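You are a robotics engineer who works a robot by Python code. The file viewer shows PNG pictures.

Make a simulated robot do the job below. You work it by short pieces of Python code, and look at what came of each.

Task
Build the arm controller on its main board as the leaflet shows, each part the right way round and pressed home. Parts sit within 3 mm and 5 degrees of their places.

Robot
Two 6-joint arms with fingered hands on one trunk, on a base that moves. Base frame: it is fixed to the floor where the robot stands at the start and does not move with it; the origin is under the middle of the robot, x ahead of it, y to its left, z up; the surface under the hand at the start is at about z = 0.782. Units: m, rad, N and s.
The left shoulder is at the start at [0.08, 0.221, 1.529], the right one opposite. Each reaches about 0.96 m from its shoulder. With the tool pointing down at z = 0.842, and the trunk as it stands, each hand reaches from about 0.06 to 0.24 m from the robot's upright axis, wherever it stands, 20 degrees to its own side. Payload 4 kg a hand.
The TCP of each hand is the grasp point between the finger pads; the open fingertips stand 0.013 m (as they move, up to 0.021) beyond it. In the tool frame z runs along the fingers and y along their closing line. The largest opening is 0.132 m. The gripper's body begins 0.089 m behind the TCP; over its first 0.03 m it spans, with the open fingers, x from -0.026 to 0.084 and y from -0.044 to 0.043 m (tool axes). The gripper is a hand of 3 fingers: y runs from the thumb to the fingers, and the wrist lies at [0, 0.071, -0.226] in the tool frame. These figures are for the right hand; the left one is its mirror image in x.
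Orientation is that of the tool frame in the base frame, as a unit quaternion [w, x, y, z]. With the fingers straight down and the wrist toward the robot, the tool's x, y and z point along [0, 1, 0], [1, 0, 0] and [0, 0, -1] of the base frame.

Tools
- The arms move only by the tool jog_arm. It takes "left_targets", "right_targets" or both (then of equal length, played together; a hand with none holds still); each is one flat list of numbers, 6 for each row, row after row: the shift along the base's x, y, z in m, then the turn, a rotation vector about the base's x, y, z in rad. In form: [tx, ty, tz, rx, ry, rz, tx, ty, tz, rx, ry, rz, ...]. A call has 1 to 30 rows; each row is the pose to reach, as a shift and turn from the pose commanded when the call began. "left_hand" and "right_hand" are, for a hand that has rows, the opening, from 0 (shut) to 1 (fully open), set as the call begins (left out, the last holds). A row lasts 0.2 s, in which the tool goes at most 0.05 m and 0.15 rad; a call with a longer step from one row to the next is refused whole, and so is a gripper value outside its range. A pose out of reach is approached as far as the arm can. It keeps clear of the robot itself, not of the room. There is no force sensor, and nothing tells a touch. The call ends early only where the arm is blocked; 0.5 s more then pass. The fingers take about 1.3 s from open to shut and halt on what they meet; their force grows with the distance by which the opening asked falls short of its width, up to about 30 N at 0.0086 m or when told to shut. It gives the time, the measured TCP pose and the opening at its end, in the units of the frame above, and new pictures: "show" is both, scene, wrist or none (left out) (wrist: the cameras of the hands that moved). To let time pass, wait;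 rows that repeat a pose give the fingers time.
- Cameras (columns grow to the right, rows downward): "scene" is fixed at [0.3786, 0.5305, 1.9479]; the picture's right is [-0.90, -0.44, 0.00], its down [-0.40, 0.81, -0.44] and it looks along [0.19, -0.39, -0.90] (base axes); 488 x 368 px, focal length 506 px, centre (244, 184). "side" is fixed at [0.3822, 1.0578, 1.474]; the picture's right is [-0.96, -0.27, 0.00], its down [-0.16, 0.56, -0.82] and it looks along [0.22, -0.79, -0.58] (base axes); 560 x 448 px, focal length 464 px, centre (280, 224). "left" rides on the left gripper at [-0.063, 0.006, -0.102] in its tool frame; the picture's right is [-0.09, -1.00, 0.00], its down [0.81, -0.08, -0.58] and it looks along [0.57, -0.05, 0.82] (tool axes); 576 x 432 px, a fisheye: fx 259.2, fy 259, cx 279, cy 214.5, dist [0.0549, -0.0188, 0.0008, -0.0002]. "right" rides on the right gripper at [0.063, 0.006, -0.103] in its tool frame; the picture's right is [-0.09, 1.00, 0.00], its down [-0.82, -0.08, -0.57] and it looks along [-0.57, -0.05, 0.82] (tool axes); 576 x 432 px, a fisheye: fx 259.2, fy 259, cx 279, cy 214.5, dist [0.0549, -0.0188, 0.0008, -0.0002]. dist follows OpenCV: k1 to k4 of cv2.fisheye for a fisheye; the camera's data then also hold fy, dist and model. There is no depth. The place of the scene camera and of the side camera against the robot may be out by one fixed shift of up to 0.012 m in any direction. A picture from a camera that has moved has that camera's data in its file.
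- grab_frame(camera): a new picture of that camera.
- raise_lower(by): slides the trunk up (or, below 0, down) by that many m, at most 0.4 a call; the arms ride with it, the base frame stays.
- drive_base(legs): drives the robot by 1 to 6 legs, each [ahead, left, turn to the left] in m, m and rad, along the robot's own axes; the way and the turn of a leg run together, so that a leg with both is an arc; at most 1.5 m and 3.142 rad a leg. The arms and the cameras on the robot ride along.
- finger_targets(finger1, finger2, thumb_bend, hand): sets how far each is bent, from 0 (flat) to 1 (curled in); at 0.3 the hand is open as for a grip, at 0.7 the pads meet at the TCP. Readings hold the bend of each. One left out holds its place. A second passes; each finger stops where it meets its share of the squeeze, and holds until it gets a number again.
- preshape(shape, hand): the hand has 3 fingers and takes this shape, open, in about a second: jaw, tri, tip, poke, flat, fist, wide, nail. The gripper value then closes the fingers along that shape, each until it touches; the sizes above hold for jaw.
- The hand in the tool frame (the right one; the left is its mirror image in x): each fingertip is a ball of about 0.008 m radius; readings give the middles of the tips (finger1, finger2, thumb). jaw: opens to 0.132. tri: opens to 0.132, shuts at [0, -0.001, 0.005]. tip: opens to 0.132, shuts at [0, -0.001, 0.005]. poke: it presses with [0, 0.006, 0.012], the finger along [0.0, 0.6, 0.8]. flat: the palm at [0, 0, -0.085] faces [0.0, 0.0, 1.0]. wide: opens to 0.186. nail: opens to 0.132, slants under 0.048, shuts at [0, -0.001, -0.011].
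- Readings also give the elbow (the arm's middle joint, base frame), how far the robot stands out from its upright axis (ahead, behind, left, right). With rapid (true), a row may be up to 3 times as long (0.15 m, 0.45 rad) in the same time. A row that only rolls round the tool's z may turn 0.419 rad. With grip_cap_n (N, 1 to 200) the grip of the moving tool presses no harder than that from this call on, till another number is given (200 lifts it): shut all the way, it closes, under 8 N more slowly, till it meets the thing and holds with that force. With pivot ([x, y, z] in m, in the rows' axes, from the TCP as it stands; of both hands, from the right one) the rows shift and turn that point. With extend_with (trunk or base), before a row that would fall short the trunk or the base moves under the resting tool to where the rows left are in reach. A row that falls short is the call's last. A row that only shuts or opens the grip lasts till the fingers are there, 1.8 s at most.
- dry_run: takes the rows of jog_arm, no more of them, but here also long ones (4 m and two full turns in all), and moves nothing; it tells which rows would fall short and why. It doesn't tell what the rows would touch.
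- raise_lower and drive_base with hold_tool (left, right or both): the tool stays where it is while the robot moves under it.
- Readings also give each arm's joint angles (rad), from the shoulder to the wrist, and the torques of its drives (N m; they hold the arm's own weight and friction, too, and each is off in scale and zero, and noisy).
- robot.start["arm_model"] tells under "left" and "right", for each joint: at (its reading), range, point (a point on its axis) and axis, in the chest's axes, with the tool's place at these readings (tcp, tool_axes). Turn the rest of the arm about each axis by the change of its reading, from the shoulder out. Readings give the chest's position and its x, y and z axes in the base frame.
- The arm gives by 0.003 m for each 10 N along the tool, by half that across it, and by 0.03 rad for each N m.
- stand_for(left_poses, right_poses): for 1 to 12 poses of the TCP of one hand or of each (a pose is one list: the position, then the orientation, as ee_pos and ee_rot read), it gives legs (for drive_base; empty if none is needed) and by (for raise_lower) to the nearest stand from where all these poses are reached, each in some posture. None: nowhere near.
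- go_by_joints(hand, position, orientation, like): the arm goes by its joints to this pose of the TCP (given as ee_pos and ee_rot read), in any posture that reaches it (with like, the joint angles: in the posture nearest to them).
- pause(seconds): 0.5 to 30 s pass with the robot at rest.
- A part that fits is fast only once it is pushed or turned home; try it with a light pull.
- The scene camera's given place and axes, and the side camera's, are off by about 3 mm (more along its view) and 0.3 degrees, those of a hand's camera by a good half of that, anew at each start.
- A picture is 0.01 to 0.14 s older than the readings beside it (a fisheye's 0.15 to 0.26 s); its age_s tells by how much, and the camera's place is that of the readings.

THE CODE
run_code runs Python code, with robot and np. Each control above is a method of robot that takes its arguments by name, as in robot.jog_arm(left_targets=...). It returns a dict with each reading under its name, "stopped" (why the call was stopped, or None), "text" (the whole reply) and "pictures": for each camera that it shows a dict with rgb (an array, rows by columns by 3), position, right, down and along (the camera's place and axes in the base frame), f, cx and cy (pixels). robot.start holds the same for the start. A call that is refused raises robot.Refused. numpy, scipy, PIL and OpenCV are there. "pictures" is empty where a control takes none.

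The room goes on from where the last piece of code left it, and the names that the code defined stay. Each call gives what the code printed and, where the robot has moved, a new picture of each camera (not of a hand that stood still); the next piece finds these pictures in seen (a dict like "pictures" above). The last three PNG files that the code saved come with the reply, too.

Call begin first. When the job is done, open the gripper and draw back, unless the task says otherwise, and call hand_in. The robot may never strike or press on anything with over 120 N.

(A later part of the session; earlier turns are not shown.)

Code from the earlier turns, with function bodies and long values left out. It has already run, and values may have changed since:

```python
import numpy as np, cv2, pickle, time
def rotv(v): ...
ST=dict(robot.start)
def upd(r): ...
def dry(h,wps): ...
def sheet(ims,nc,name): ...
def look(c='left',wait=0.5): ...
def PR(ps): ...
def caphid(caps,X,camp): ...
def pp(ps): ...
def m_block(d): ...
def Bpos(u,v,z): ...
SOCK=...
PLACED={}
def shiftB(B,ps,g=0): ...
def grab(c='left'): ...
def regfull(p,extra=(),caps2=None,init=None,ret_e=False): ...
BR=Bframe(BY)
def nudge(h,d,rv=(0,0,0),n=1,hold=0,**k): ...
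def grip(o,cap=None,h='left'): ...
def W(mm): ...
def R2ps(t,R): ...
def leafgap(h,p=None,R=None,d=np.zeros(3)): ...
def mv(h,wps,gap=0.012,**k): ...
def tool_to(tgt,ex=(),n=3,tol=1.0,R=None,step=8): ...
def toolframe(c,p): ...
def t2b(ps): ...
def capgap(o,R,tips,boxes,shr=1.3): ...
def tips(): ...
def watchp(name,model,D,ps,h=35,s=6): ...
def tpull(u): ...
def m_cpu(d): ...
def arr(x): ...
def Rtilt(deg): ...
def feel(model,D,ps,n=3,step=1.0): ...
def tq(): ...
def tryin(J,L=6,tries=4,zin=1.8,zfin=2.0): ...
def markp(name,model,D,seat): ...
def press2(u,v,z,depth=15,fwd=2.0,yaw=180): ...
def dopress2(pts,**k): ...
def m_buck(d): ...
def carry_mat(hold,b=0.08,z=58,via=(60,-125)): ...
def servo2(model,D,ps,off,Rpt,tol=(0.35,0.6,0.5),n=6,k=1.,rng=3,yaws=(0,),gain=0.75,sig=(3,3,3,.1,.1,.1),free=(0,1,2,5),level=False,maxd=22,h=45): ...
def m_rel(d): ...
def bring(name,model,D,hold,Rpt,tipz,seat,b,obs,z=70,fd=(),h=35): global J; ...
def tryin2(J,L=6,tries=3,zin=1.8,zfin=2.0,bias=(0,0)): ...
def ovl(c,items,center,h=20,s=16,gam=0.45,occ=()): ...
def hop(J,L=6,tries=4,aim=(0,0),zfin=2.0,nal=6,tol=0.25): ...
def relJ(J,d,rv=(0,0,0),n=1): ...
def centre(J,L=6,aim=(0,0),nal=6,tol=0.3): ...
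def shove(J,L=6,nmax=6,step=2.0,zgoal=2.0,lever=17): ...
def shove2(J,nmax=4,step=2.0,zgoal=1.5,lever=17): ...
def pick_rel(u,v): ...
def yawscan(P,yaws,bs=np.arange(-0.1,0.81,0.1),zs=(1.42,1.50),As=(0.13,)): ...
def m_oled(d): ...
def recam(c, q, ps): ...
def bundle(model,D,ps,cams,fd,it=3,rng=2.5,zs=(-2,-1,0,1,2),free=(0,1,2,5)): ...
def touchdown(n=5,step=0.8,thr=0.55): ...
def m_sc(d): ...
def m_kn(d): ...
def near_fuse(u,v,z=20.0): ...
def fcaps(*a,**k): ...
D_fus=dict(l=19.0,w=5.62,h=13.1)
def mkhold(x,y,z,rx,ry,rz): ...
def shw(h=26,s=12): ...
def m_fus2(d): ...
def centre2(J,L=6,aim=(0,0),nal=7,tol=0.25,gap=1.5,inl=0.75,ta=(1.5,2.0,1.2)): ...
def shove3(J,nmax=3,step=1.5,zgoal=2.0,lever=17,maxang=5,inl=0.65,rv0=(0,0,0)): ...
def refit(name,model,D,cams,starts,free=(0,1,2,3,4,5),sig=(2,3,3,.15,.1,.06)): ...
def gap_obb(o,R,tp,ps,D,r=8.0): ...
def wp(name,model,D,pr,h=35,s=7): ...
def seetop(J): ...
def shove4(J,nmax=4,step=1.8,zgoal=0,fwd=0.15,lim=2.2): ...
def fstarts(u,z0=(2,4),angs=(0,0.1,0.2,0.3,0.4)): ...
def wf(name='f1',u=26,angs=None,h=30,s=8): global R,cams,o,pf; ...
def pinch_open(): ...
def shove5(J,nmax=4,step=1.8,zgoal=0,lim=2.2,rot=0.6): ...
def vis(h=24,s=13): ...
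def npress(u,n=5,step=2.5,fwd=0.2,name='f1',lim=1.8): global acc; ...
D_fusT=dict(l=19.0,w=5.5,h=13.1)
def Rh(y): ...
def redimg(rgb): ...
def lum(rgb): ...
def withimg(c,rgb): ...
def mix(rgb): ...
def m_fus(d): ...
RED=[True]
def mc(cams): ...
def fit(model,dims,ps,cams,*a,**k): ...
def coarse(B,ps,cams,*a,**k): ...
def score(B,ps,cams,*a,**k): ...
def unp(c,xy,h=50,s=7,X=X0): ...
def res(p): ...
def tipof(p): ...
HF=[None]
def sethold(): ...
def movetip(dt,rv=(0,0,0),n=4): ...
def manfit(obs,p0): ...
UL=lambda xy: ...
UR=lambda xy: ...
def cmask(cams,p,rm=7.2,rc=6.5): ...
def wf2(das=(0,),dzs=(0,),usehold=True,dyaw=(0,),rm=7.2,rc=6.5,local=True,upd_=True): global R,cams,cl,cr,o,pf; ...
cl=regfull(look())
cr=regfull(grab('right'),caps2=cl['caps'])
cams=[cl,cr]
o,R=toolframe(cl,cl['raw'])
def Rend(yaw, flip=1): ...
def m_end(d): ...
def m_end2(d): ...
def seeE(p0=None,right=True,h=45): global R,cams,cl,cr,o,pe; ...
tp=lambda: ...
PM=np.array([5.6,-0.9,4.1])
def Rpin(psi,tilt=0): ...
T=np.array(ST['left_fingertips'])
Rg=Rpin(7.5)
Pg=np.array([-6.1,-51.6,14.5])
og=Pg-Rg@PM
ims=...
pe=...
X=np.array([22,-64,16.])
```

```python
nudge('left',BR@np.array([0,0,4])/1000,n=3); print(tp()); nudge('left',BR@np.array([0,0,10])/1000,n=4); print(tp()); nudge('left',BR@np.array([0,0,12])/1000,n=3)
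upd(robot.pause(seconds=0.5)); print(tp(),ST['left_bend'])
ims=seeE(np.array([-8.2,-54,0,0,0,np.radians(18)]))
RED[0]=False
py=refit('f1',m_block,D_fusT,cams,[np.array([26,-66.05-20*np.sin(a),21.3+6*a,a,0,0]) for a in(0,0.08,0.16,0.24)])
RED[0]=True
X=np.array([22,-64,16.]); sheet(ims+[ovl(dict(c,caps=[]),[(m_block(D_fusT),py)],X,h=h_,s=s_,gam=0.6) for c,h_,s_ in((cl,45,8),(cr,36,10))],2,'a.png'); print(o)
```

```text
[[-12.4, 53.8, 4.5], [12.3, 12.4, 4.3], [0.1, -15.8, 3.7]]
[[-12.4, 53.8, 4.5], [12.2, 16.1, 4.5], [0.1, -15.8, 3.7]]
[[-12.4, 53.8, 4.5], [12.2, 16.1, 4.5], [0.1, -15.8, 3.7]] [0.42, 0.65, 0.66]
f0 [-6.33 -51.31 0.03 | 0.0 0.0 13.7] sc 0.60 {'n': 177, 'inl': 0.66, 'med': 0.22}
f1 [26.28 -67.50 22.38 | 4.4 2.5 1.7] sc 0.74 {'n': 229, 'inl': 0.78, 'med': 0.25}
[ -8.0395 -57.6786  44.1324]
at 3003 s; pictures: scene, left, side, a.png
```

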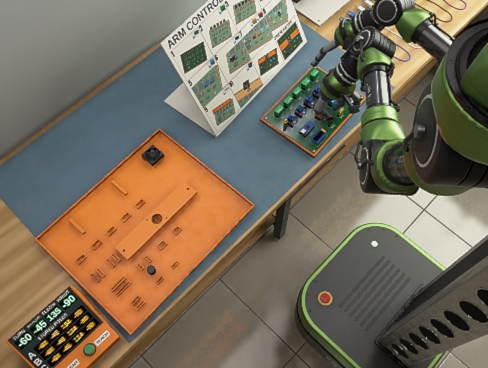

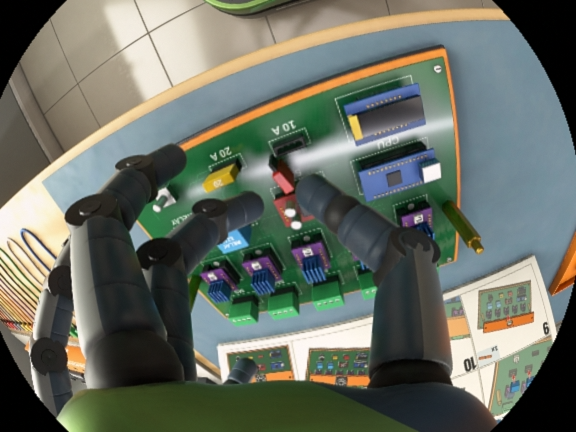

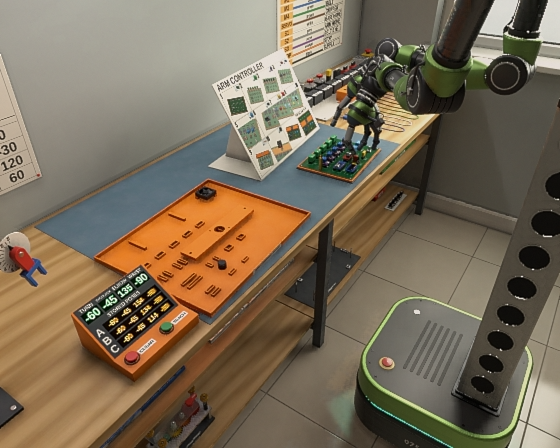

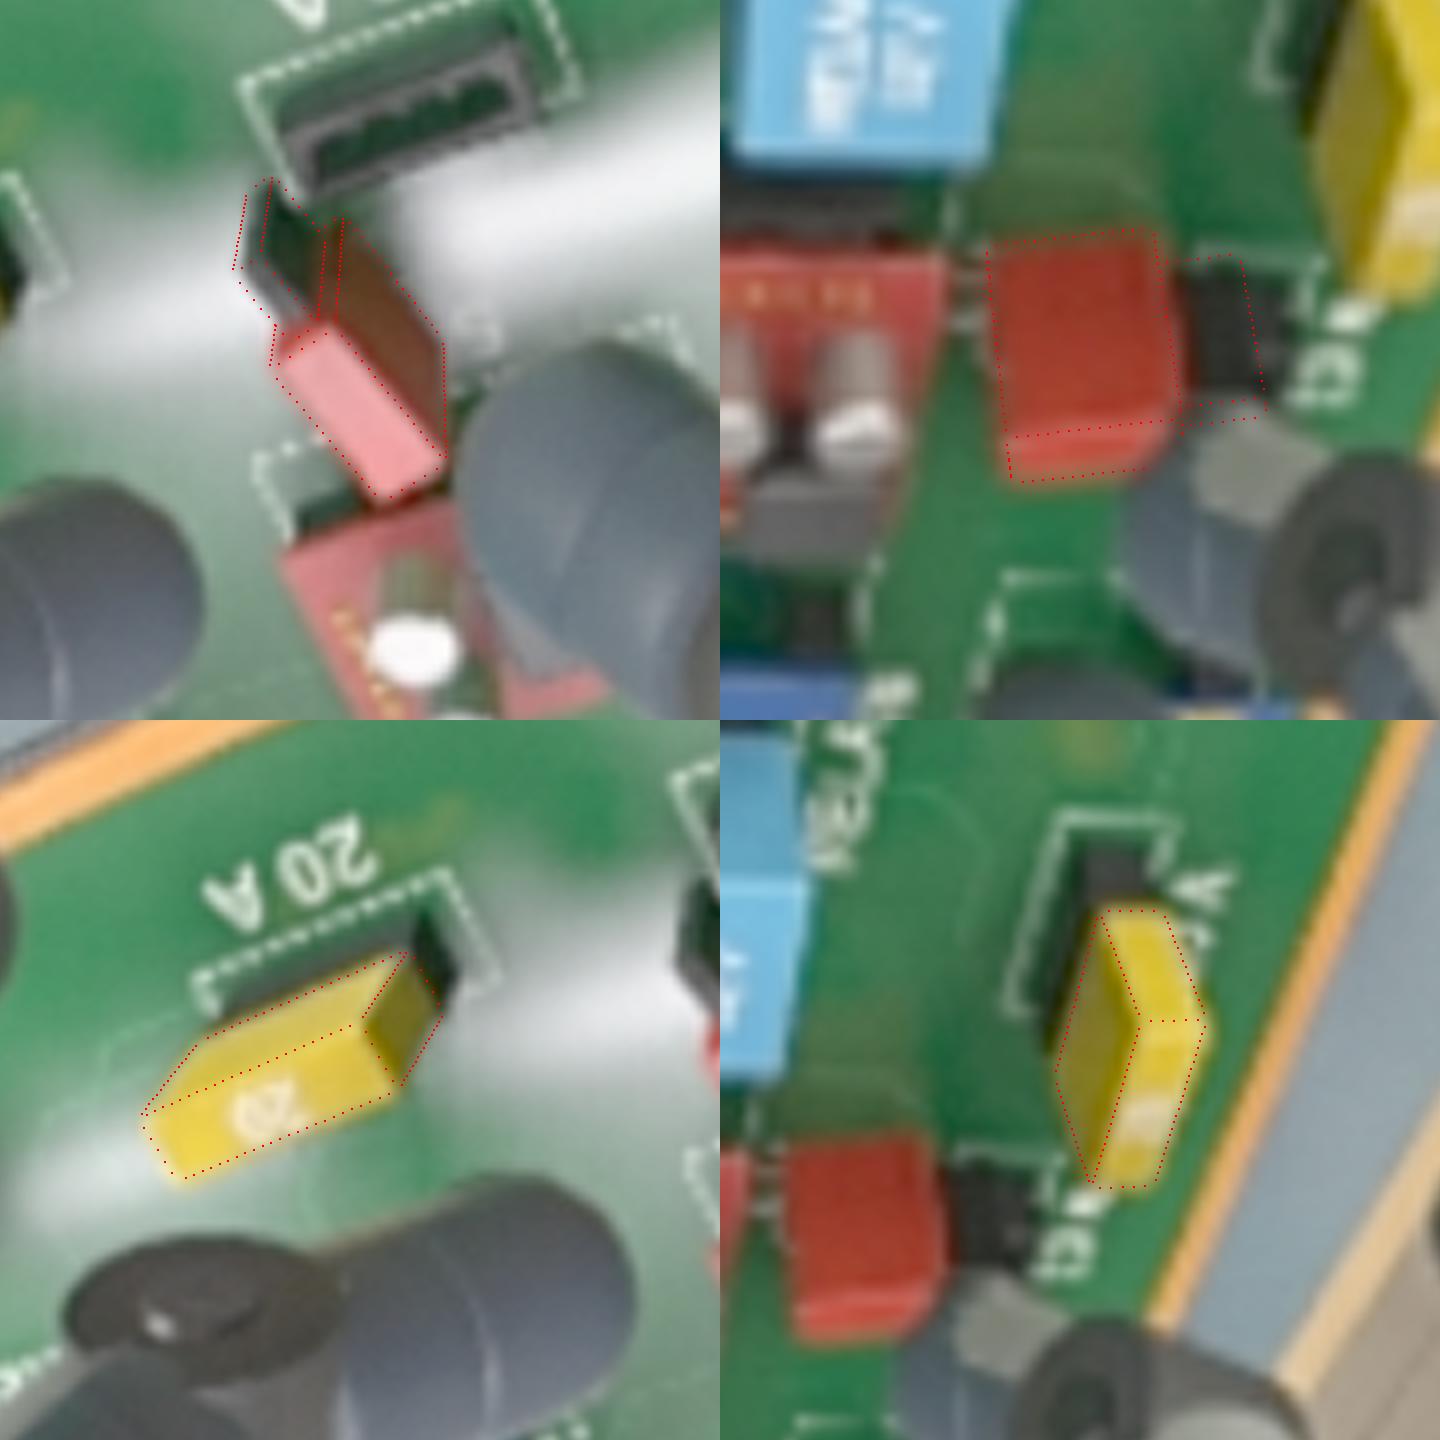

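```python
T0=np.array([[-12.4,53.8,4.5],[12,13.5,4.8],[0.1,-14.5,3.7]])/1000; T1=np.array([[-12.4,53.8,4.5],[12,7.3,4.6],[0.4,-9,3.6]])/1000
PLACED['f1']=[dict(c=np.array([26,-66.6,15.6]),h=np.array([9.8,3.3,6.9]),use='all')]
rows=[]
for psi in(14,19,24):
  for tl in(0,-8,-15,-22):
    for yp,zh in((2,15.5),(0.7,15.5),(0.7,14.5)):
        Rg=Rpin(psi,tl); Pg=pe[:3]+PR(pe)@np.array([0,yp,zh]); og=Pg-Rg@PM
        g=[np.minimum(capgap(og,Rg,T0,PLACED[k]),capgap(og,Rg,T1,PLACED[k])) for k in('f1','buck','r0','cpu')]
        print(psi,tl,yp,zh,'yellow',g[0][:2],'buck',g[1][1:],'r0',g[2][1],'cpu',g[3][2],'up',(-Rg[:,2]).round(2))
```

```text
14 0 2 15.5 yellow [10.4  3.7] buck [2.  4.9] r0 11.7 cpu 17.3 up [-0.05 -0.01  1.  ]
14 0 0.7 15.5 yellow [11.7  2.9] buck [3.2 6.1] r0 12.7 cpu 17.7 up [-0.05 -0.01  1.  ]
14 0 0.7 14.5 yellow [11.7  2.2] buck [2.9 5.9] r0 12.3 cpu 16.8 up [-0.05 -0.01  1.  ]
14 -8 2 15.5 yellow [9.8 6.5] buck [2.  4.7] r0 10.7 cpu 14.9 up [-0.08  0.12  0.99]
14 -8 0.7 15.5 yellow [11.1  5.6] buck [3.2 5.9] r0 11.5 cpu 15.2 up [-0.08  0.12  0.99]
14 -8 0.7 14.5 yellow [10.9  4.9] buck [2.9 5.5] r0 11.1 cpu 14.4 up [-0.08  0.12  0.99]
14 -15 2 15.5 yellow [9.8 8.8] buck [2.  4.3] r0 9.8 cpu 12.8 up [-0.11  0.24  0.96]
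14 -15 0.7 15.5 yellow [11.   7.6] buck [3.2 5.4] r0 10.5 cpu 13.0 up [-0.11  0.24  0.96]
14 -15 0.7 14.5 yellow [10.7  7.2] buck [2.9 4.9] r0 10.0 cpu 12.1 up [-0.11  0.24  0.96]
14 -22 2 15.5 yellow [11.2  9.9] buck [2.  3.7] r0 9.0 cpu 10.7 up [-0.14  0.35  0.93]
14 -22 0.7 15.5 yellow [12.1  8.6] buck [3.2 4.7] r0 9.6 cpu 10.8 up [-0.14  0.35  0.93]
14 -22 0.7 14.5 yellow [11.5  8.6] buck [2.9 4.1] r0 9.0 cpu 9.9 up [-0.14  0.35  0.93]
19 0 2 15.5 yellow [7.2 5.5] buck [1.2 6.1] r0 9.6 cpu 17.8 up [-0.05 -0.02  1.  ]
19 0 0.7 15.5 yellow [8.5 4.6] buck [2.4 7.4] r0 10.5 cpu 18.3 up [-0.05 -0.02  1.  ]
19 0 0.7 14.5 yellow [8.5 3.9] buck [2.1 7.2] r0 10.1 cpu 17.4 up [-0.05 -0.02  1.  ]
19 -8 2 15.5 yellow [6.6 8.2] buck [1.2 6. ] r0 8.9 cpu 15.1 up [-0.09  0.12  0.99]
19 -8 0.7 15.5 yellow [7.9 7.3] buck [2.4 7.2] r0 9.7 cpu 15.5 up [-0.09  0.12  0.99]
19 -8 0.7 14.5 yellow [7.8 6.6] buck [2.1 6.9] r0 9.2 cpu 14.6 up [-0.09  0.12  0.99]
19 -15 2 15.5 yellow [ 6.9 10.6] buck [1.2 5.7] r0 8.4 cpu 12.7 up [-0.13  0.23  0.96]
19 -15 0.7 15.5 yellow [8.1 9.4] buck [2.4 6.8] r0 9.0 cpu 13.0 up [-0.13  0.23  0.96]
19 -15 0.7 14.5 yellow [7.7 8.9] buck [2.1 6.4] r0 8.4 cpu 12.2 up [-0.13  0.23  0.96]
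19 -22 2 15.5 yellow [ 8.9 11.6] buck [1.2 5. ] r0 8.0 cpu 10.3 up [-0.17  0.34  0.93]
19 -22 0.7 15.5 yellow [ 9.8 10.3] buck [2.4 6.1] r0 8.5 cpu 10.5 up [-0.17  0.34  0.93]
19 -22 0.7 14.5 yellow [ 9.1 10.3] buck [2.1 5.6] r0 7.9 cpu 9.6 up [-0.17  0.34  0.93]
24 0 2 15.5 yellow [5.  7.4] buck [0.5 7.4] r0 7.7 cpu 18.6 up [-0.05 -0.02  1.  ]
24 0 0.7 15.5 yellow [6.1 6.4] buck [1.6 8.6] r0 8.5 cpu 19.2 up [-0.05 -0.02  1.  ]
24 0 0.7 14.5 yellow [6.1 5.8] buck [1.3 8.5] r0 8.0 cpu 18.4 up [-0.05 -0.02  1.  ]
24 -8 2 15.5 yellow [ 4.4 10.1] buck [0.5 7.4] r0 7.4 cpu 15.6 up [-0.1   0.11  0.99]
24 -8 0.7 15.5 yellow [5.6 9.1] buck [1.6 8.6] r0 8.0 cpu 16.2 up [-0.1   0.11  0.99]
24 -8 0.7 14.5 yellow [5.4 8.5] buck [1.3 8.3] r0 7.5 cpu 15.3 up [-0.1   0.11  0.99]
24 -15 2 15.5 yellow [ 5.2 12.4] buck [0.4 7.1] r0 7.3 cpu 13.0 up [-0.15  0.22  0.96]
24 -15 0.7 15.5 yellow [ 6.1 11.1] buck [1.6 8.2] r0 7.8 cpu 13.5 up [-0.15  0.22  0.96]
24 -15 0.7 14.5 yellow [ 5.6 10.8] buck [1.3 7.8] r0 7.2 cpu 12.6 up [-0.15  0.22  0.96]
24 -22 2 15.5 yellow [ 7.8 13.2] buck [0.4 6.5] r0 7.4 cpu 10.3 up [-0.2   0.32  0.93]
24 -22 0.7 15.5 yellow [ 8.4 11.9] buck [1.6 7.6] r0 7.7 cpu 10.7 up [-0.2   0.32  0.93]
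24 -22 0.7 14.5 yellow [ 7.6 11.9] buck [1.3 7.1] r0 7.0 cpu 9.9 up [-0.2   0.32  0.93]
at 3003 s; pictures: none, as the robot has not moved
```

```python
def nailgap(og,Rg,T,boxes):
    out=[]
    for t,sg in zip(T*1000,(1,1,-1)):
        g=99
        for dx in(-3,0,3):
          for dy in(0,4):
            x=og+Rg@(t+[dx,sg*dy,11.7]); g=min(g,x[2])
            for B_ in boxes: g=min(g,np.linalg.norm(np.maximum(np.abs(x-B_['c'])-B_['h'],0)))
        out.append(round(g,1))
    return out
oth=[b for k in PLACED if k not in('f1','buck','r0','cpu') for b in PLACED[k]]
for psi in(14,19):
  for tl in(-30,-37,-44):
    for yp,zh in((1.2,15),):
        Rg=Rpin(psi,tl); Pg=pe[:3]+PR(pe)@np.array([0,yp,zh]); og=Pg-Rg@PM
        g=[np.minimum(capgap(og,Rg,T0,PLACED[k]),capgap(og,Rg,T1,PLACED[k])) for k in('f1','buck','r0','cpu')]
        print(psi,tl,yp,zh,'yellow',g[0][:2],'buck',g[1][1:],'r0',g[2][1],'cpu',g[3][2],'oth',capgap(og,Rg,T0,oth),'nail',nailgap(og,Rg,T0,SOCK),nailgap(og,Rg,T1,SOCK),'leaf %.3f'%leafgap('left',Bpos(*og),BR@Rg))
        print('   ',dry('left',[(Bpos(*(og+[0,0,25])),BR@Rg),(Bpos(*og),BR@Rg)]))
```

```text
14 -30 1.2 15 yellow [13.9 10. ] buck [2.6 2.9] r0 8.2 cpu 7.7 oth [50.1 42.8 17. ] nail [np.float64(24.9), np.float64(5.4), np.float64(0.5)] [np.float64(24.9), np.float64(3.6), np.float64(2.3)] leaf 0.142
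    every row is in reach
left fingertips at the last pose, as now bent (base frame): [[0.473, -0.292, 0.831], [0.509, -0.275, 0.81], [0.516, -0.242, 0.805]]
14 -37 1.2 15 yellow [16.8 10.3] buck [2.6 2.1] r0 7.5 cpu 5.4 oth [50.  42.3 16.4] nail [np.float64(28.3), np.float64(5.9), np.float64(0.5)] [np.float64(28.3), np.float64(4.0), np.float64(1.7)] leaf 0.127
    left hand would fall short: row 2 (row 2: the arm is stretched; short by 0.008 m and 0.0 rad; the last pose is in reach with the trunk moved by -0.05 m; with extend_with the robot looks for a place from which the rows are in reach)
left fingertips at the last pose, as now bent (base frame): [[0.476, -0.292, 0.836], [0.509, -0.275, 0.81], [0.515, -0.242, 0.804]]
14 -44 1.2 15 yellow [20.  10.6] buck [2.6 1. ] r0 7.0 cpu 2.6 oth [50.1 39.6 16. ] nail [np.float64(31.8), np.float64(6.5), np.float64(0.7)] [np.float64(31.8), np.float64(4.7), np.float64(0.8)] leaf 0.111
    left hand would fall short: row 1, 2 (row 1: the arm is stretched; short by 0.002 m and 0.052 rad; the last pose is in reach with the trunk moved by -0.05 m; with extend_with the robot looks for a place from which the rows are in reach)
left fingertips at the last pose, as now bent (base frame): [[0.48, -0.292, 0.84], [0.509, -0.275, 0.811], [0.515, -0.242, 0.804]]
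19 -30 1.2 15 yellow [12.4 11.4] buck [1.8 4.4] r0 7.6 cpu 7.1 oth [47.1 42.5 14.6] nail [np.float64(23.4), np.float64(5.4), np.float64(0.5)] [np.float64(23.4), np.float64(3.6), np.float64(2.1)] leaf 0.144
    every row is in reach
left fingertips at the last pose, as now bent (base frame): [[0.476, -0.296, 0.831], [0.51, -0.275, 0.81], [0.514, -0.242, 0.805]]
19 -37 1.2 15 yellow [15.9 11.6] buck [1.8 3.6] r0 7.4 cpu 4.7 oth [47.5 40.3 13.8] nail [np.float64(27.2), np.float64(6.2), np.float64(0.5)] [np.float64(27.2), np.float64(4.0), np.float64(1.1)] leaf 0.129
    every row is in reach
left fingertips at the last pose, as now bent (base frame): [[0.479, -0.295, 0.836], [0.51, -0.275, 0.81], [0.514, -0.242, 0.804]]
19 -44 1.2 15 yellow [19.8 11.9] buck [1.8 2.7] r0 7.3 cpu 1.9 oth [47.6 37.6 13.1] nail [np.float64(31.2), np.float64(7.2), np.float64(0.4)] [np.float64(31.2), np.float64(4.7), np.float64(0.2)] leaf 0.111
    left hand would fall short: row 2 (row 2: the arm is stretched; short by 0.025 m and 0.035 rad; the last pose is in reach with the trunk moved by -0.05 m; with extend_with the robot looks for a place from which the rows are in reach)
left fingertips at the last pose, as now bent (base frame): [[0.483, -0.295, 0.84], [0.511, -0.275, 0.811], [0.514, -0.242, 0.804]]
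at 3003 s; pictures: scene, side
```

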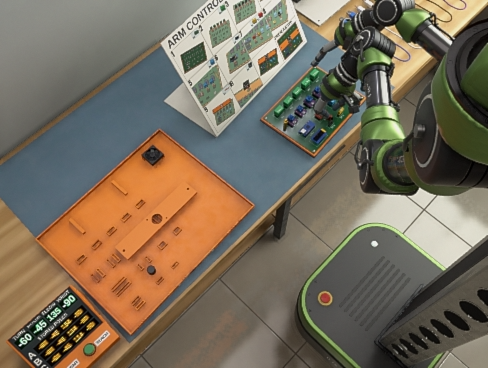

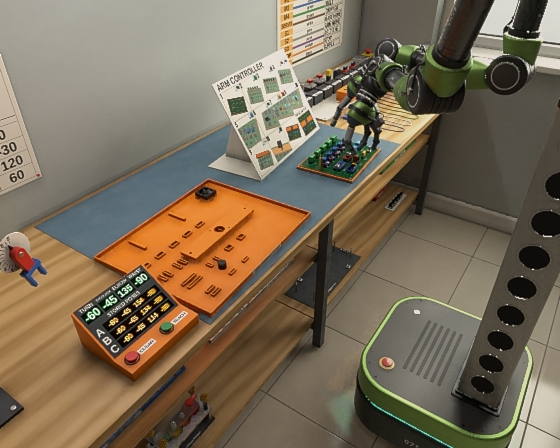

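```python
Rg=Rpin(15,-22); Pg=pe[:3]*[1,1,0]+PR(pe)@np.array([0,1.2,15.5]); og=Pg-Rg@PM
mv('left',[(Bpos(*(og+[0,0,32])),BR@Rg)],step=0.01,astep=0.06)
grip(W(40),200); upd(robot.pause(seconds=0.5))
upd(robot.finger_targets(finger1=0.42,finger2=0.675,thumb_bend=0.672,hand='left')); upd(robot.pause(seconds=0.5)); print(tp())
tool_to(og+[0,0,18],n=3,tol=0.6,R=Rg)
nudge('left',BR@np.array([0,0,-10])/1000,n=5)
ims=seeE(); print(o.round(1),og.round(1),tp())
T=np.array(ST['left_fingertips'])
for t in T[1:]*1000: print('ball in part at goal',(PR(pe).T@(o*[1,1,0]+[0,0,og[2]]+R@t-pe[:3])).round(1))
print({k:capgap(og,Rg,T,PLACED[k]) for k in('f1','buck','r0','cpu')},nailgap(og,Rg,T,SOCK))
sheet(ims,2,'a.png')
```

```text
[[-12.0, 54.0, 5.0], [12.5, 13.9, 5.1], [-0.2, -14.4, 3.5]]
f0 [-6.13 -51.81 -0.10 | 0.0 0.0 15.6] sc 0.56 {'n': 131, 'inl': 0.66, 'med': 0.26}
[ -9.  -51.9  29.3] [ -8.4 -54.   21.1] [[-12.0, 54.0, 5.0], [12.5, 13.9, 5.1], [-0.2, -14.4, 3.5]]
ball in part at goal [16.   0.7 16.6]
ball in part at goal [-14.3   6.9  14.3]
{'f1': array([10.8,  9.6, 33.5]), 'buck': array([51.4,  5.1,  4.9]), 'r0': array([38.4,  8.6, 47.5]), 'cpu': array([89.3, 52.8, 10.8])} [np.float64(20.8), np.float64(4.8), np.float64(1.5)]
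at 3011 s; pictures: scene, left, side, a.png
```

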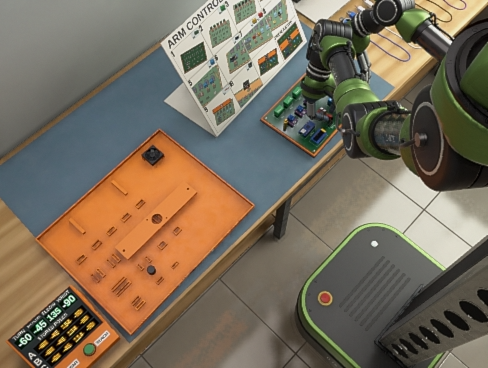

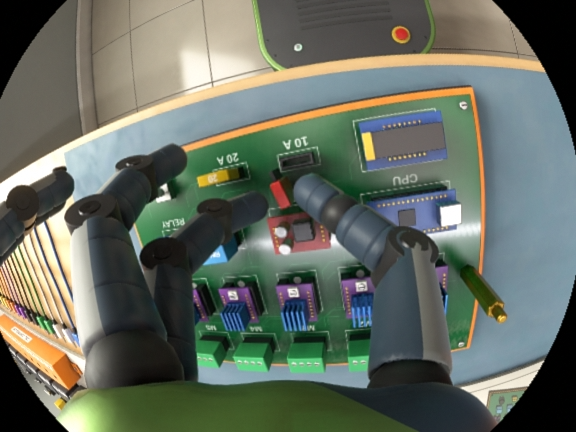

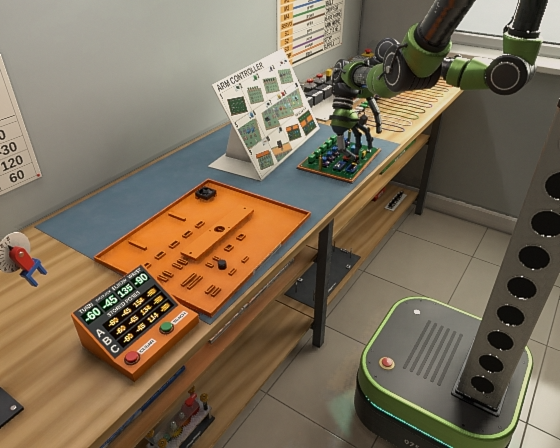

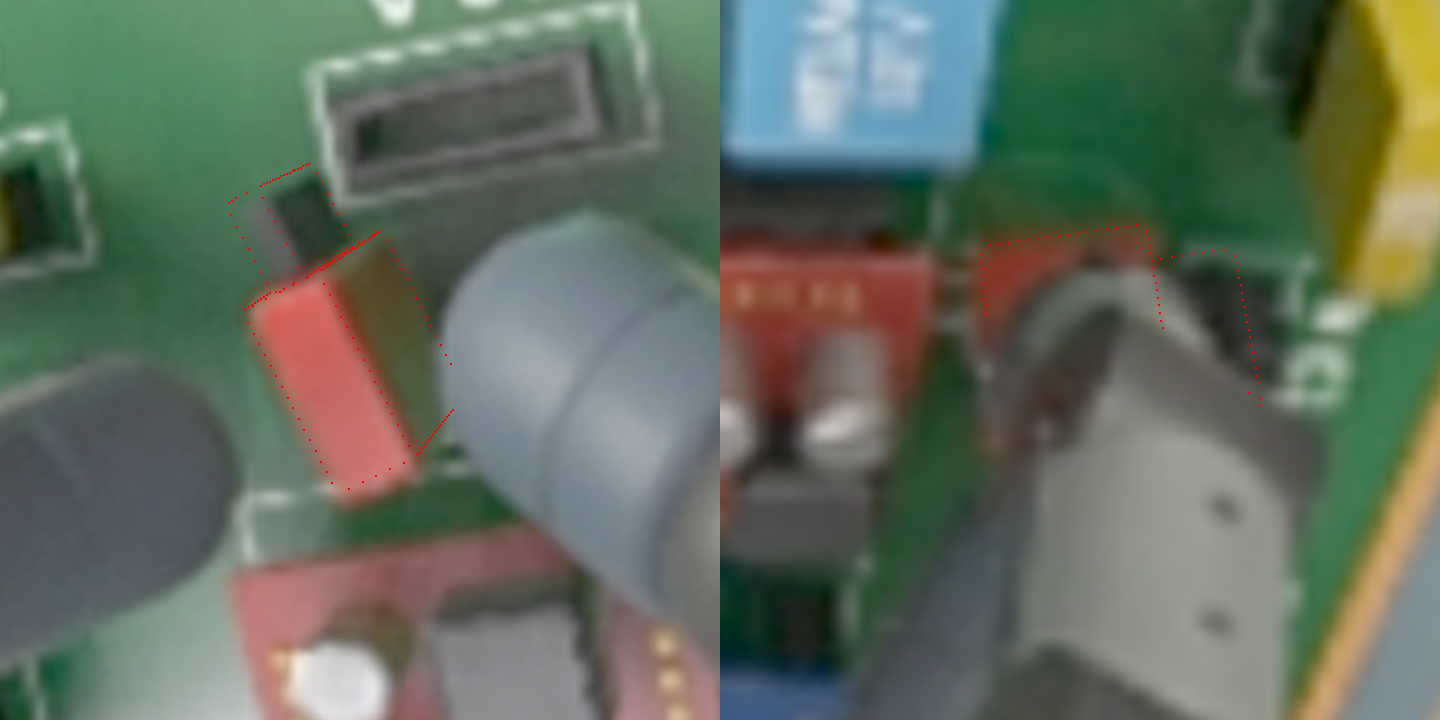

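```python
def rv_of(M):
    from scipy.spatial.transform import Rotation as Rot
    return Rot.from_matrix(M).as_rotvec()
def wheretool(ex=()):
    global cl,o,R
    cl=regfull(look(),ex); o,R=toolframe(cl,cl['raw']); return o,R
def creep(goal,Rg,ex=(),n=6,mz=4,tol=(0.5,0.5,0.5),g=0.8):
    for i in range(n):
        wheretool(ex); e=goal-o; rv=rv_of(Rg@R.T)
        print('  at',o.round(1),'err',e.round(1),np.degrees(rv).round(1),tips())
        if (np.abs(e)<tol).all(): break
        d=g*e; d[2]=np.clip(d[2],-mz,mz*2); nudge('left',BR@d/1000,BR@(0.6*rv*(np.abs(rv)>0.012)),4)
pe=np.array([-6.25,-51.45,0,0,0,np.radians(14.5)])
Pg=pe[:3]+PR(pe)@np.array([0,1.0,15.5]); og=Pg-Rg@(PM+[0.2,0.6,0])
creep(og,Rg,shiftB(m_end2(D_fus),pe,2),n=7)
ims=seeE(); print(o.round(1),og.round(1),tp())
T=np.array(ST['left_fingertips'])
for t in T[1:]*1000: print('ball in part',(PR(pe).T@(o+R@t-pe[:3])).round(1))
sheet(ims,2,'a.png')
```

```text
at [ -9.  -52.   29.2] err [ 0.1 -2.3 -8.3] [0.3 0.2 0.3] [[54.0, 5.0], [13.9, 5.1], [-14.4, 3.5]]
  at [ -8.9 -54.6  25.4] err [-0.   0.3 -4.4] [0.3 0.2 0.3] [[54.0, 5.0], [13.9, 5.1], [-14.4, 3.5]]
  at [ -9.4 -54.7  22.2] err [ 0.5  0.4 -1.2] [0.3 0.2 0.3] [[54.0, 5.0], [13.9, 5.1], [-14.4, 3.5]]
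  at [ -8.7 -55.   20.6] err [-0.2  0.7  0.4] [0.3 0.2 0.3] [[54.0, 5.0], [13.9, 5.1], [-14.4, 3.5]]
  at [ -8.3 -54.5  21.2] err [-0.6  0.2 -0.2] [0.2 0.2 0.3] [[54.0, 5.0], [13.9, 5.1], [-14.4, 3.5]]
  at [ -9.  -53.5  21.4] err [ 0.  -0.8 -0.4] [0.3 0.2 0.3] [[54.0, 5.0], [13.9, 5.1], [-14.4, 3.5]]
  at [ -8.8 -54.4  21. ] err [-0.1  0.1  0. ] [0.2 0.2 0.3] [[54.0, 5.0], [13.9, 5.1], [-14.4, 3.5]]
f0 [-6.30 -51.36 -0.01 | 0.0 0.0 13.1] sc 0.56 {'n': 127, 'inl': 0.78, 'med': 0.21}
[ -8.9 -54.5  20.9] [ -8.9 -54.3  21. ] [[-12.0, 54.0, 5.0], [12.5, 13.9, 5.1], [-0.2, -14.4, 3.5]]
ball in part [15.6 -1.6 16.3]
ball in part [-15.    3.2  14. ]
at 3021 s; pictures: scene, left, side, a.png
```

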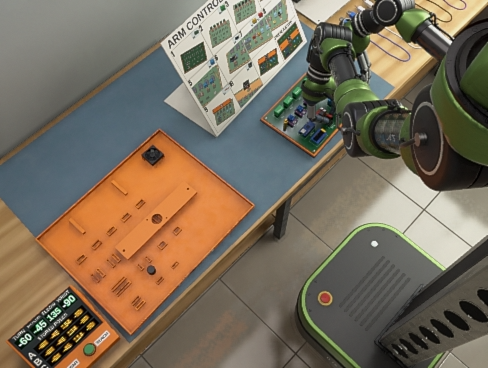

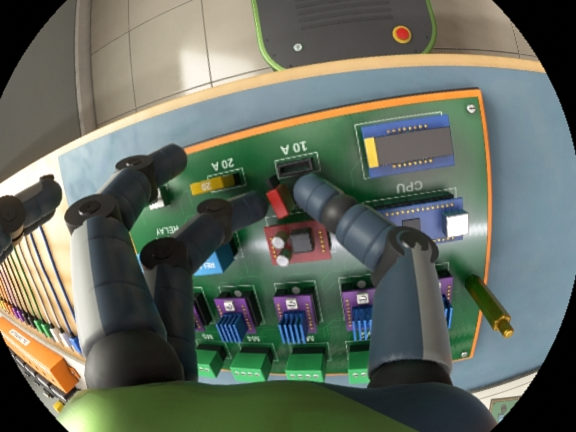

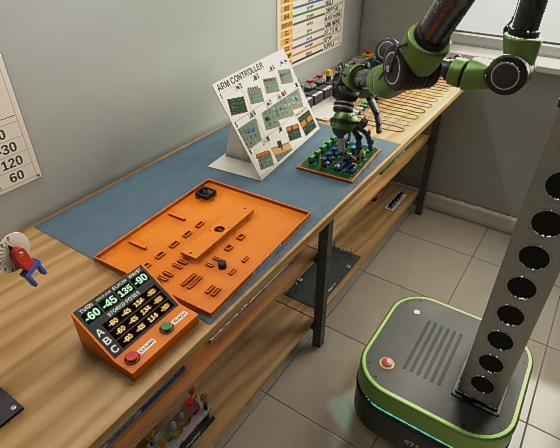

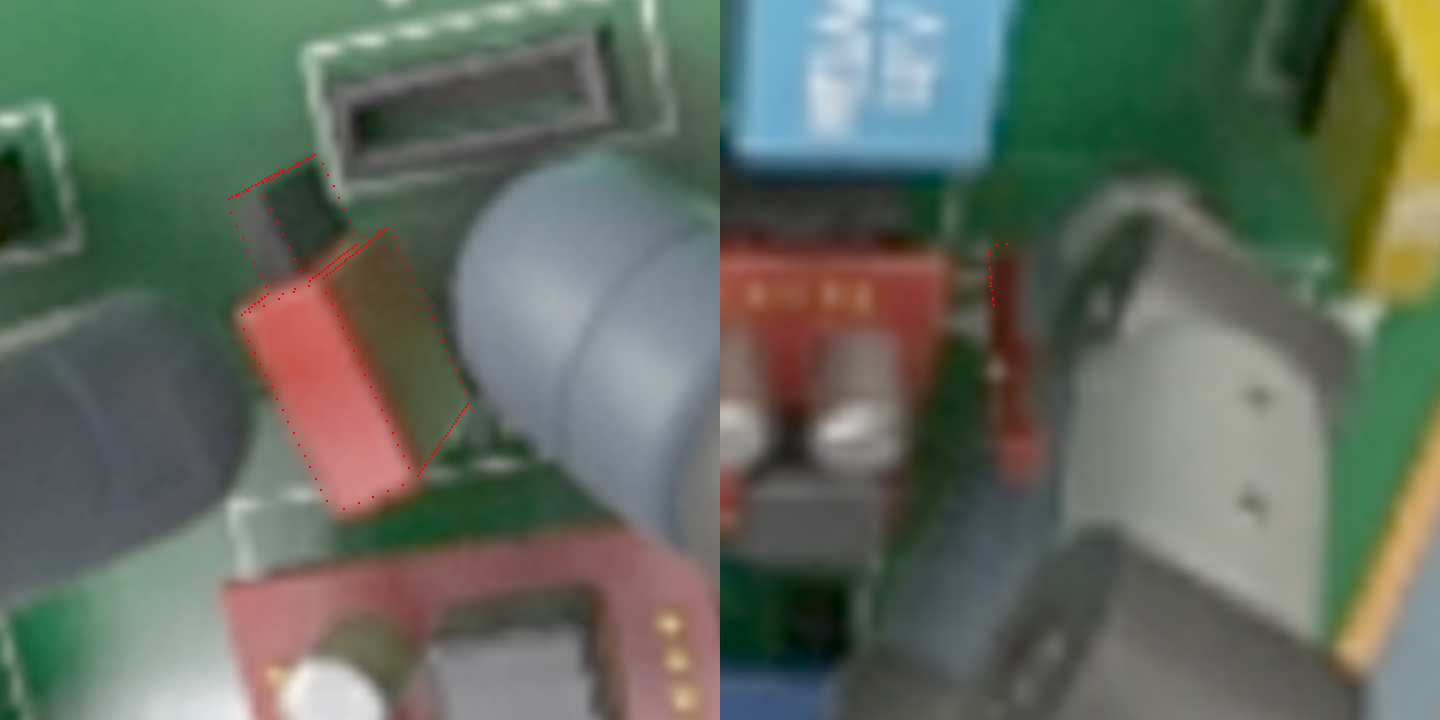

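```python
upd(robot.jog_arm(left_targets=[0]*6,grip_cap_n=4))
upd(robot.finger_targets(finger2=0.708,thumb_bend=0.708,hand='left')); print(tp(),ST['left_bend']); upd(robot.pause(seconds=1.0)); print(tp(),ST['left_bend'])
def seeH(starts=None,right=True,sig=(2,2,2,.15,.1,.15),keep=True):
    global pe,cl,cr,cams,o,R
    ex=shiftB(m_end2(D_fus),pe,4); cl=regfull(look(),ex); cams=[cl]
    if right: cr=regfull(grab('right'),ex,caps2=cl['caps']); cams.append(cr)
    o,R=toolframe(cl,cl['raw']); T=np.array(ST['left_fingertips'])*1000
    p0=R2ps(o+R@HF[0][0],R@HF[0][1]); Pw=o+R@(T[1]+T[2])/2; st=[]
    for rv in (starts or [(0,0,0)]):
        M=rotv(PR(p0)@np.radians(rv)); st.append(R2ps(Pw+M@(p0[:3]-Pw),M@PR(p0)))
    pe=refit('f0',m_end2,D_fus,cams,st,sig=sig)
    if keep: HF[0]=(R.T@(pe[:3]-o),R.T@PR(pe))
    print('   tool',o.round(1),'pinch',Pw.round(1),'balls in part',[(PR(pe).T@(o+R@t-pe[:3])).round(1).tolist() for t in T[1:]],tips(),tq().round(1))
    return [ovl(c,[(m_end2(D_fus),pe)],pe[:3]+PR(pe)@np.array([0,-3,10.]),h=h_,s=s_,gam=0.6) for c,h_,s_ in zip(cams,(45,30),(8,12))]
HF[0]=(R.T@(pe[:3]-o),R.T@PR(pe))
sheet(seeH([(0,0,0),(0,8,0),(0,-8,0),(0,0,10),(0,0,-10)]),2,'a.png')
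```

```text
[[-12.0, 54.0, 5.0], [11.8, 9.1, 5.9], [0.3, -10.0, 4.3]] [0.42, 0.69, 0.7]
[[-12.0, 54.0, 5.0], [11.9, 8.3, 5.1], [-0.2, -9.1, 3.6]] [0.42, 0.7, 0.7]
f0 [-7.03 -51.02 0.52 | 0.8 1.3 16.6] sc 0.47 {'n': 115, 'inl': 0.66, 'med': 0.15}
   tool [ -8.9 -54.4  20.9] pinch [ -5.9 -50.9  15.3] balls in part [[11.8, -0.1, 15.0], [-10.1, 0.2, 14.5]] [[54.0, 5.0], [9.1, 4.9], [-8.5, 3.9]] [16.9  6.6]
at 3024 s; pictures: scene, left, side, a.png
```

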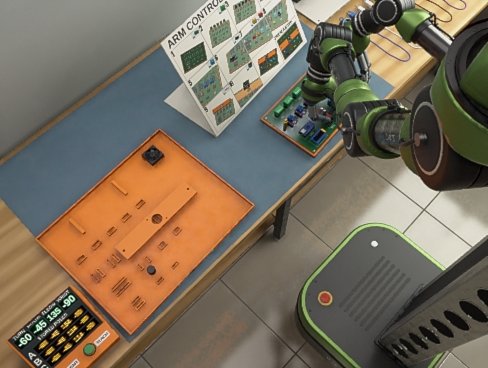

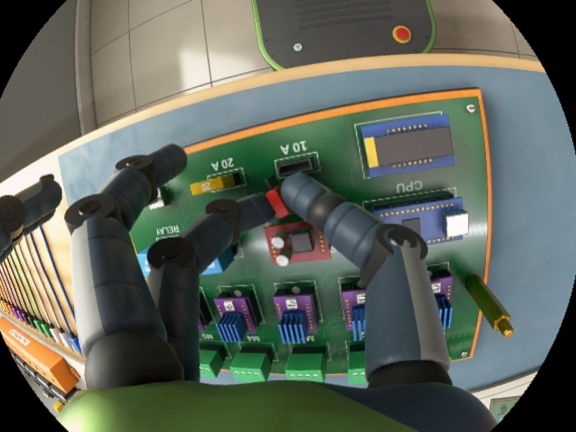

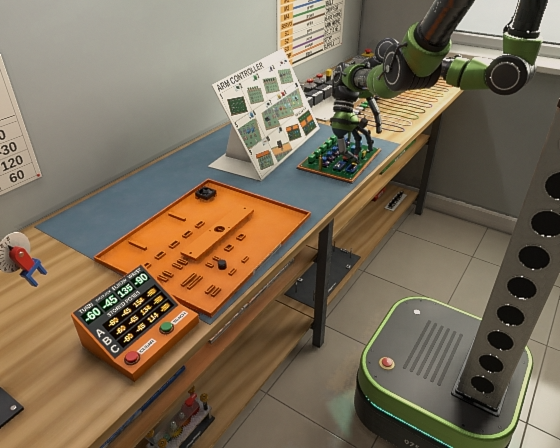

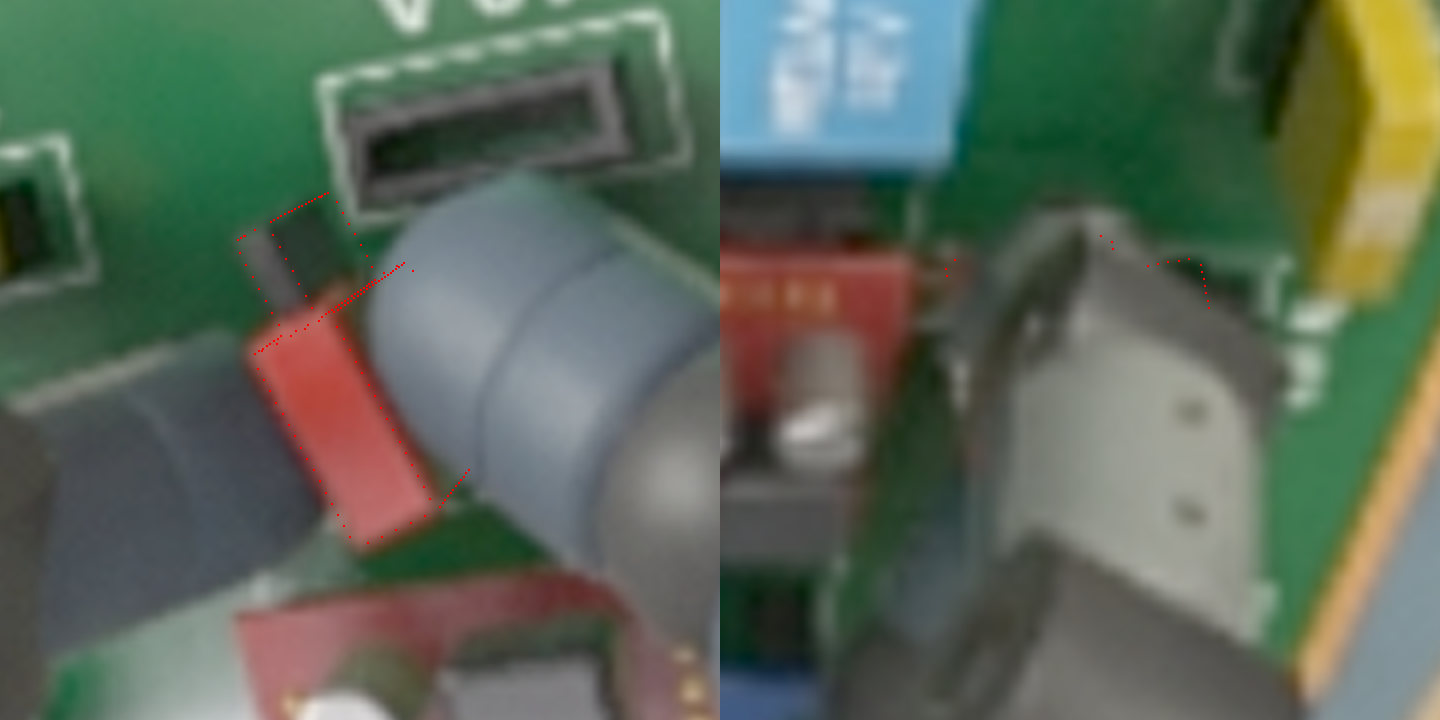

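```python
upd(robot.pause(seconds=1.0)); print(tp())
nudge('left',BR@np.array([0,0,5])/1000,n=5)
sheet(seeH(),2,'a.png')
```

```text
[[-12.0, 54.0, 5.0], [12.3, 9.1, 4.9], [-0.7, -8.5, 3.9]]
f0 [-5.21 -51.55 5.63 | -1.3 -1.5 17.5] sc 0.45 {'n': 116, 'inl': 0.49, 'med': 0.14}
   tool [ -8.4 -53.6  25.5] pinch [ -5.4 -50.2  19.8] balls in part [[11.6, 0.7, 13.9], [-10.3, 1.4, 14.5]] [[54.0, 5.0], [9.1, 4.9], [-8.5, 3.9]] [17.2  6.7]
at 3027 s; pictures: scene, left, side, a.png
```

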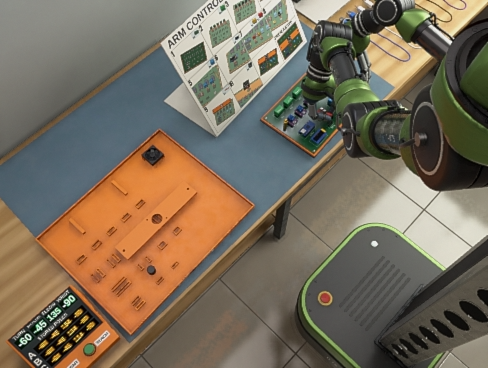

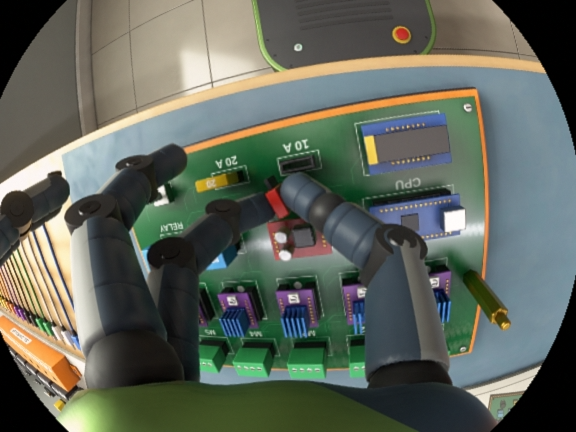

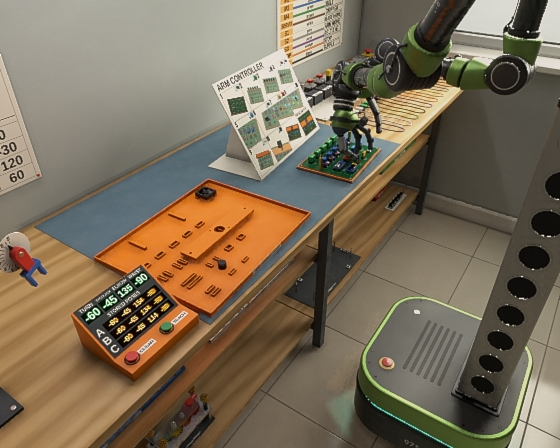

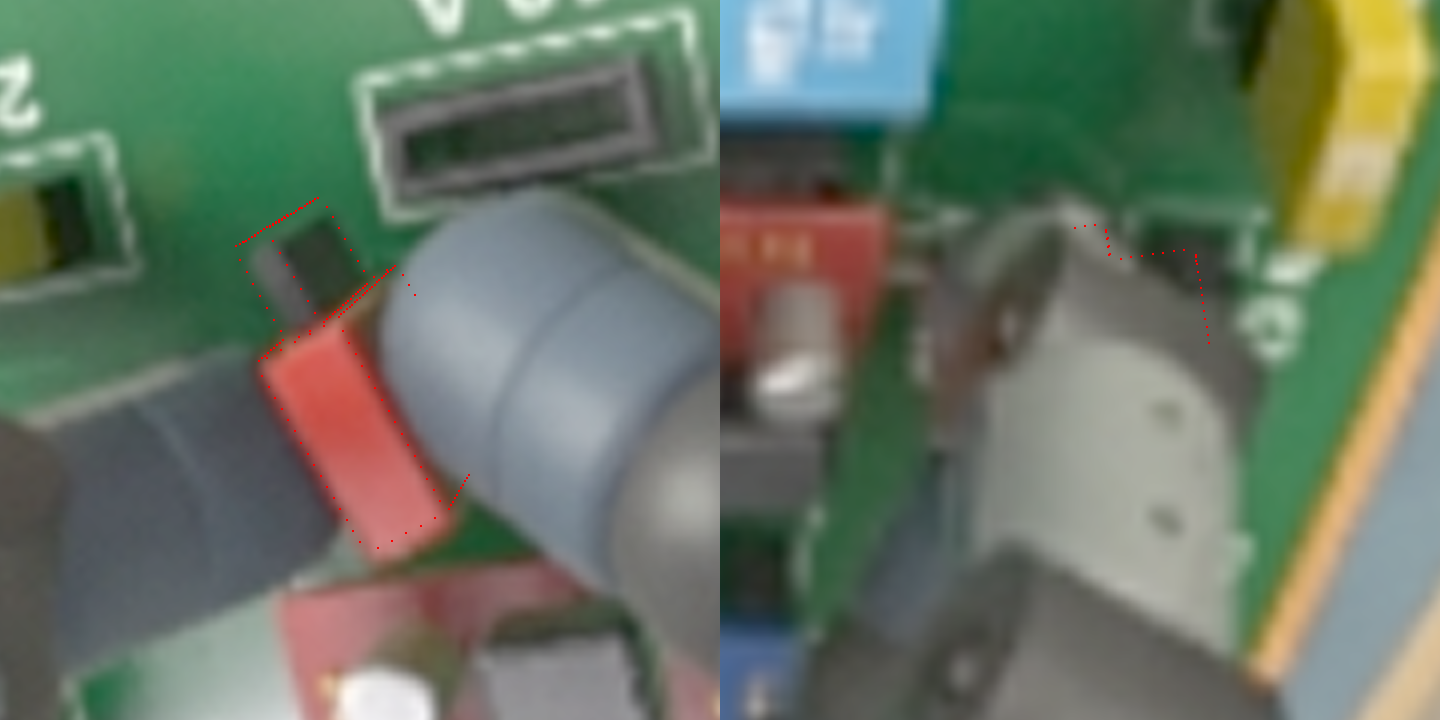

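```python
HF[0]=(R.T@(np.array([-6.5,-50.4,5.2])-o),R.T@PR(np.array([0,0,0,0.0,0.01,np.radians(16.8)])))
def pinchw():
    T=np.array(ST['left_fingertips'])*1000; return o+R@((T[1]+T[2])/2-[0.6,0,0])
def movP(Pg,rv=(0,0,0),n=4,g=1.0):
    rv=np.array(rv,float); P=pinchw(); arm=P-o; d=g*(np.array(Pg,float)-P)-(rotv(rv)@arm-arm); nudge('left',BR@d/1000,BR@rv,n)
nudge('left',BR@np.array([0,-2,11])/1000,n=5); wheretool(shiftB(m_end2(D_fus),pe+[0,0,10,0,0,0],5))
Rp=R@HF[0][1]; rv=rv_of(rotv(np.radians([22,0,0]))@Rp.T); print(np.degrees(rv).round(1))
movP([-14,-54,32],rv,n=10)
wheretool(shiftB(m_end2(D_fus),pe+[-8,0,12,0,0,0],8)); pe=R2ps(o+R@HF[0][0],R@HF[0][1]); print(pp(pe),R.round(2))
caps=cl['caps']; Pq=np.array([pe[:3]+PR(pe)@np.array([x,y,z]) for x in(2.8,) for y in(-13,-6.5,6.5) for z in(0,19)])-[2,0,8]
for z in (130,160):
    print(z,[(v,(~caphid(caps,Pq,np.array([170.,v,z]))).astype(int).tolist()) for v in(-130,-100,-70,-40,0,30)])
sheet(seeH(keep=False),2,'a.png')
```

```text
[ 21.9   2.6 -16.7]
[-13.79 -48.51 19.27 | 22.3 -0.3 0.3] [[ 0.61  0.79  0.05]
 [ 0.8  -0.61 -0.  ]
 [ 0.03  0.04 -1.  ]]
130 [(-130, [1, 1, 1, 1, 1, 0]), (-100, [1, 1, 1, 0, 1, 0]), (-70, [1, 1, 1, 0, 1, 0]), (-40, [1, 1, 1, 0, 1, 0]), (0, [1, 0, 1, 0, 1, 1]), (30, [1, 0, 1, 0, 1, 1])]
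160 [(-130, [1, 1, 1, 0, 1, 0]), (-100, [1, 1, 1, 0, 1, 0]), (-70, [1, 0, 1, 0, 1, 0]), (-40, [1, 0, 1, 0, 1, 1]), (0, [1, 0, 1, 0, 1, 1]), (30, [1, 0, 1, 0, 1, 1])]
f0 [-12.68 -48.46 19.29 | 24.6 -2.9 1.5] sc 0.58 {'n': 224, 'inl': 0.65, 'med': 0.21}
   tool [-16.8 -58.5  37.1] pinch [-12.8 -54.1  32.9] balls in part [[11.4, 0.1, 14.4], [-10.5, 1.1, 15.0]] [[54.0, 5.0], [9.1, 4.9], [-8.5, 3.9]] [13.7  7.2]
at 3032 s; pictures: scene, left, side, a.png
```

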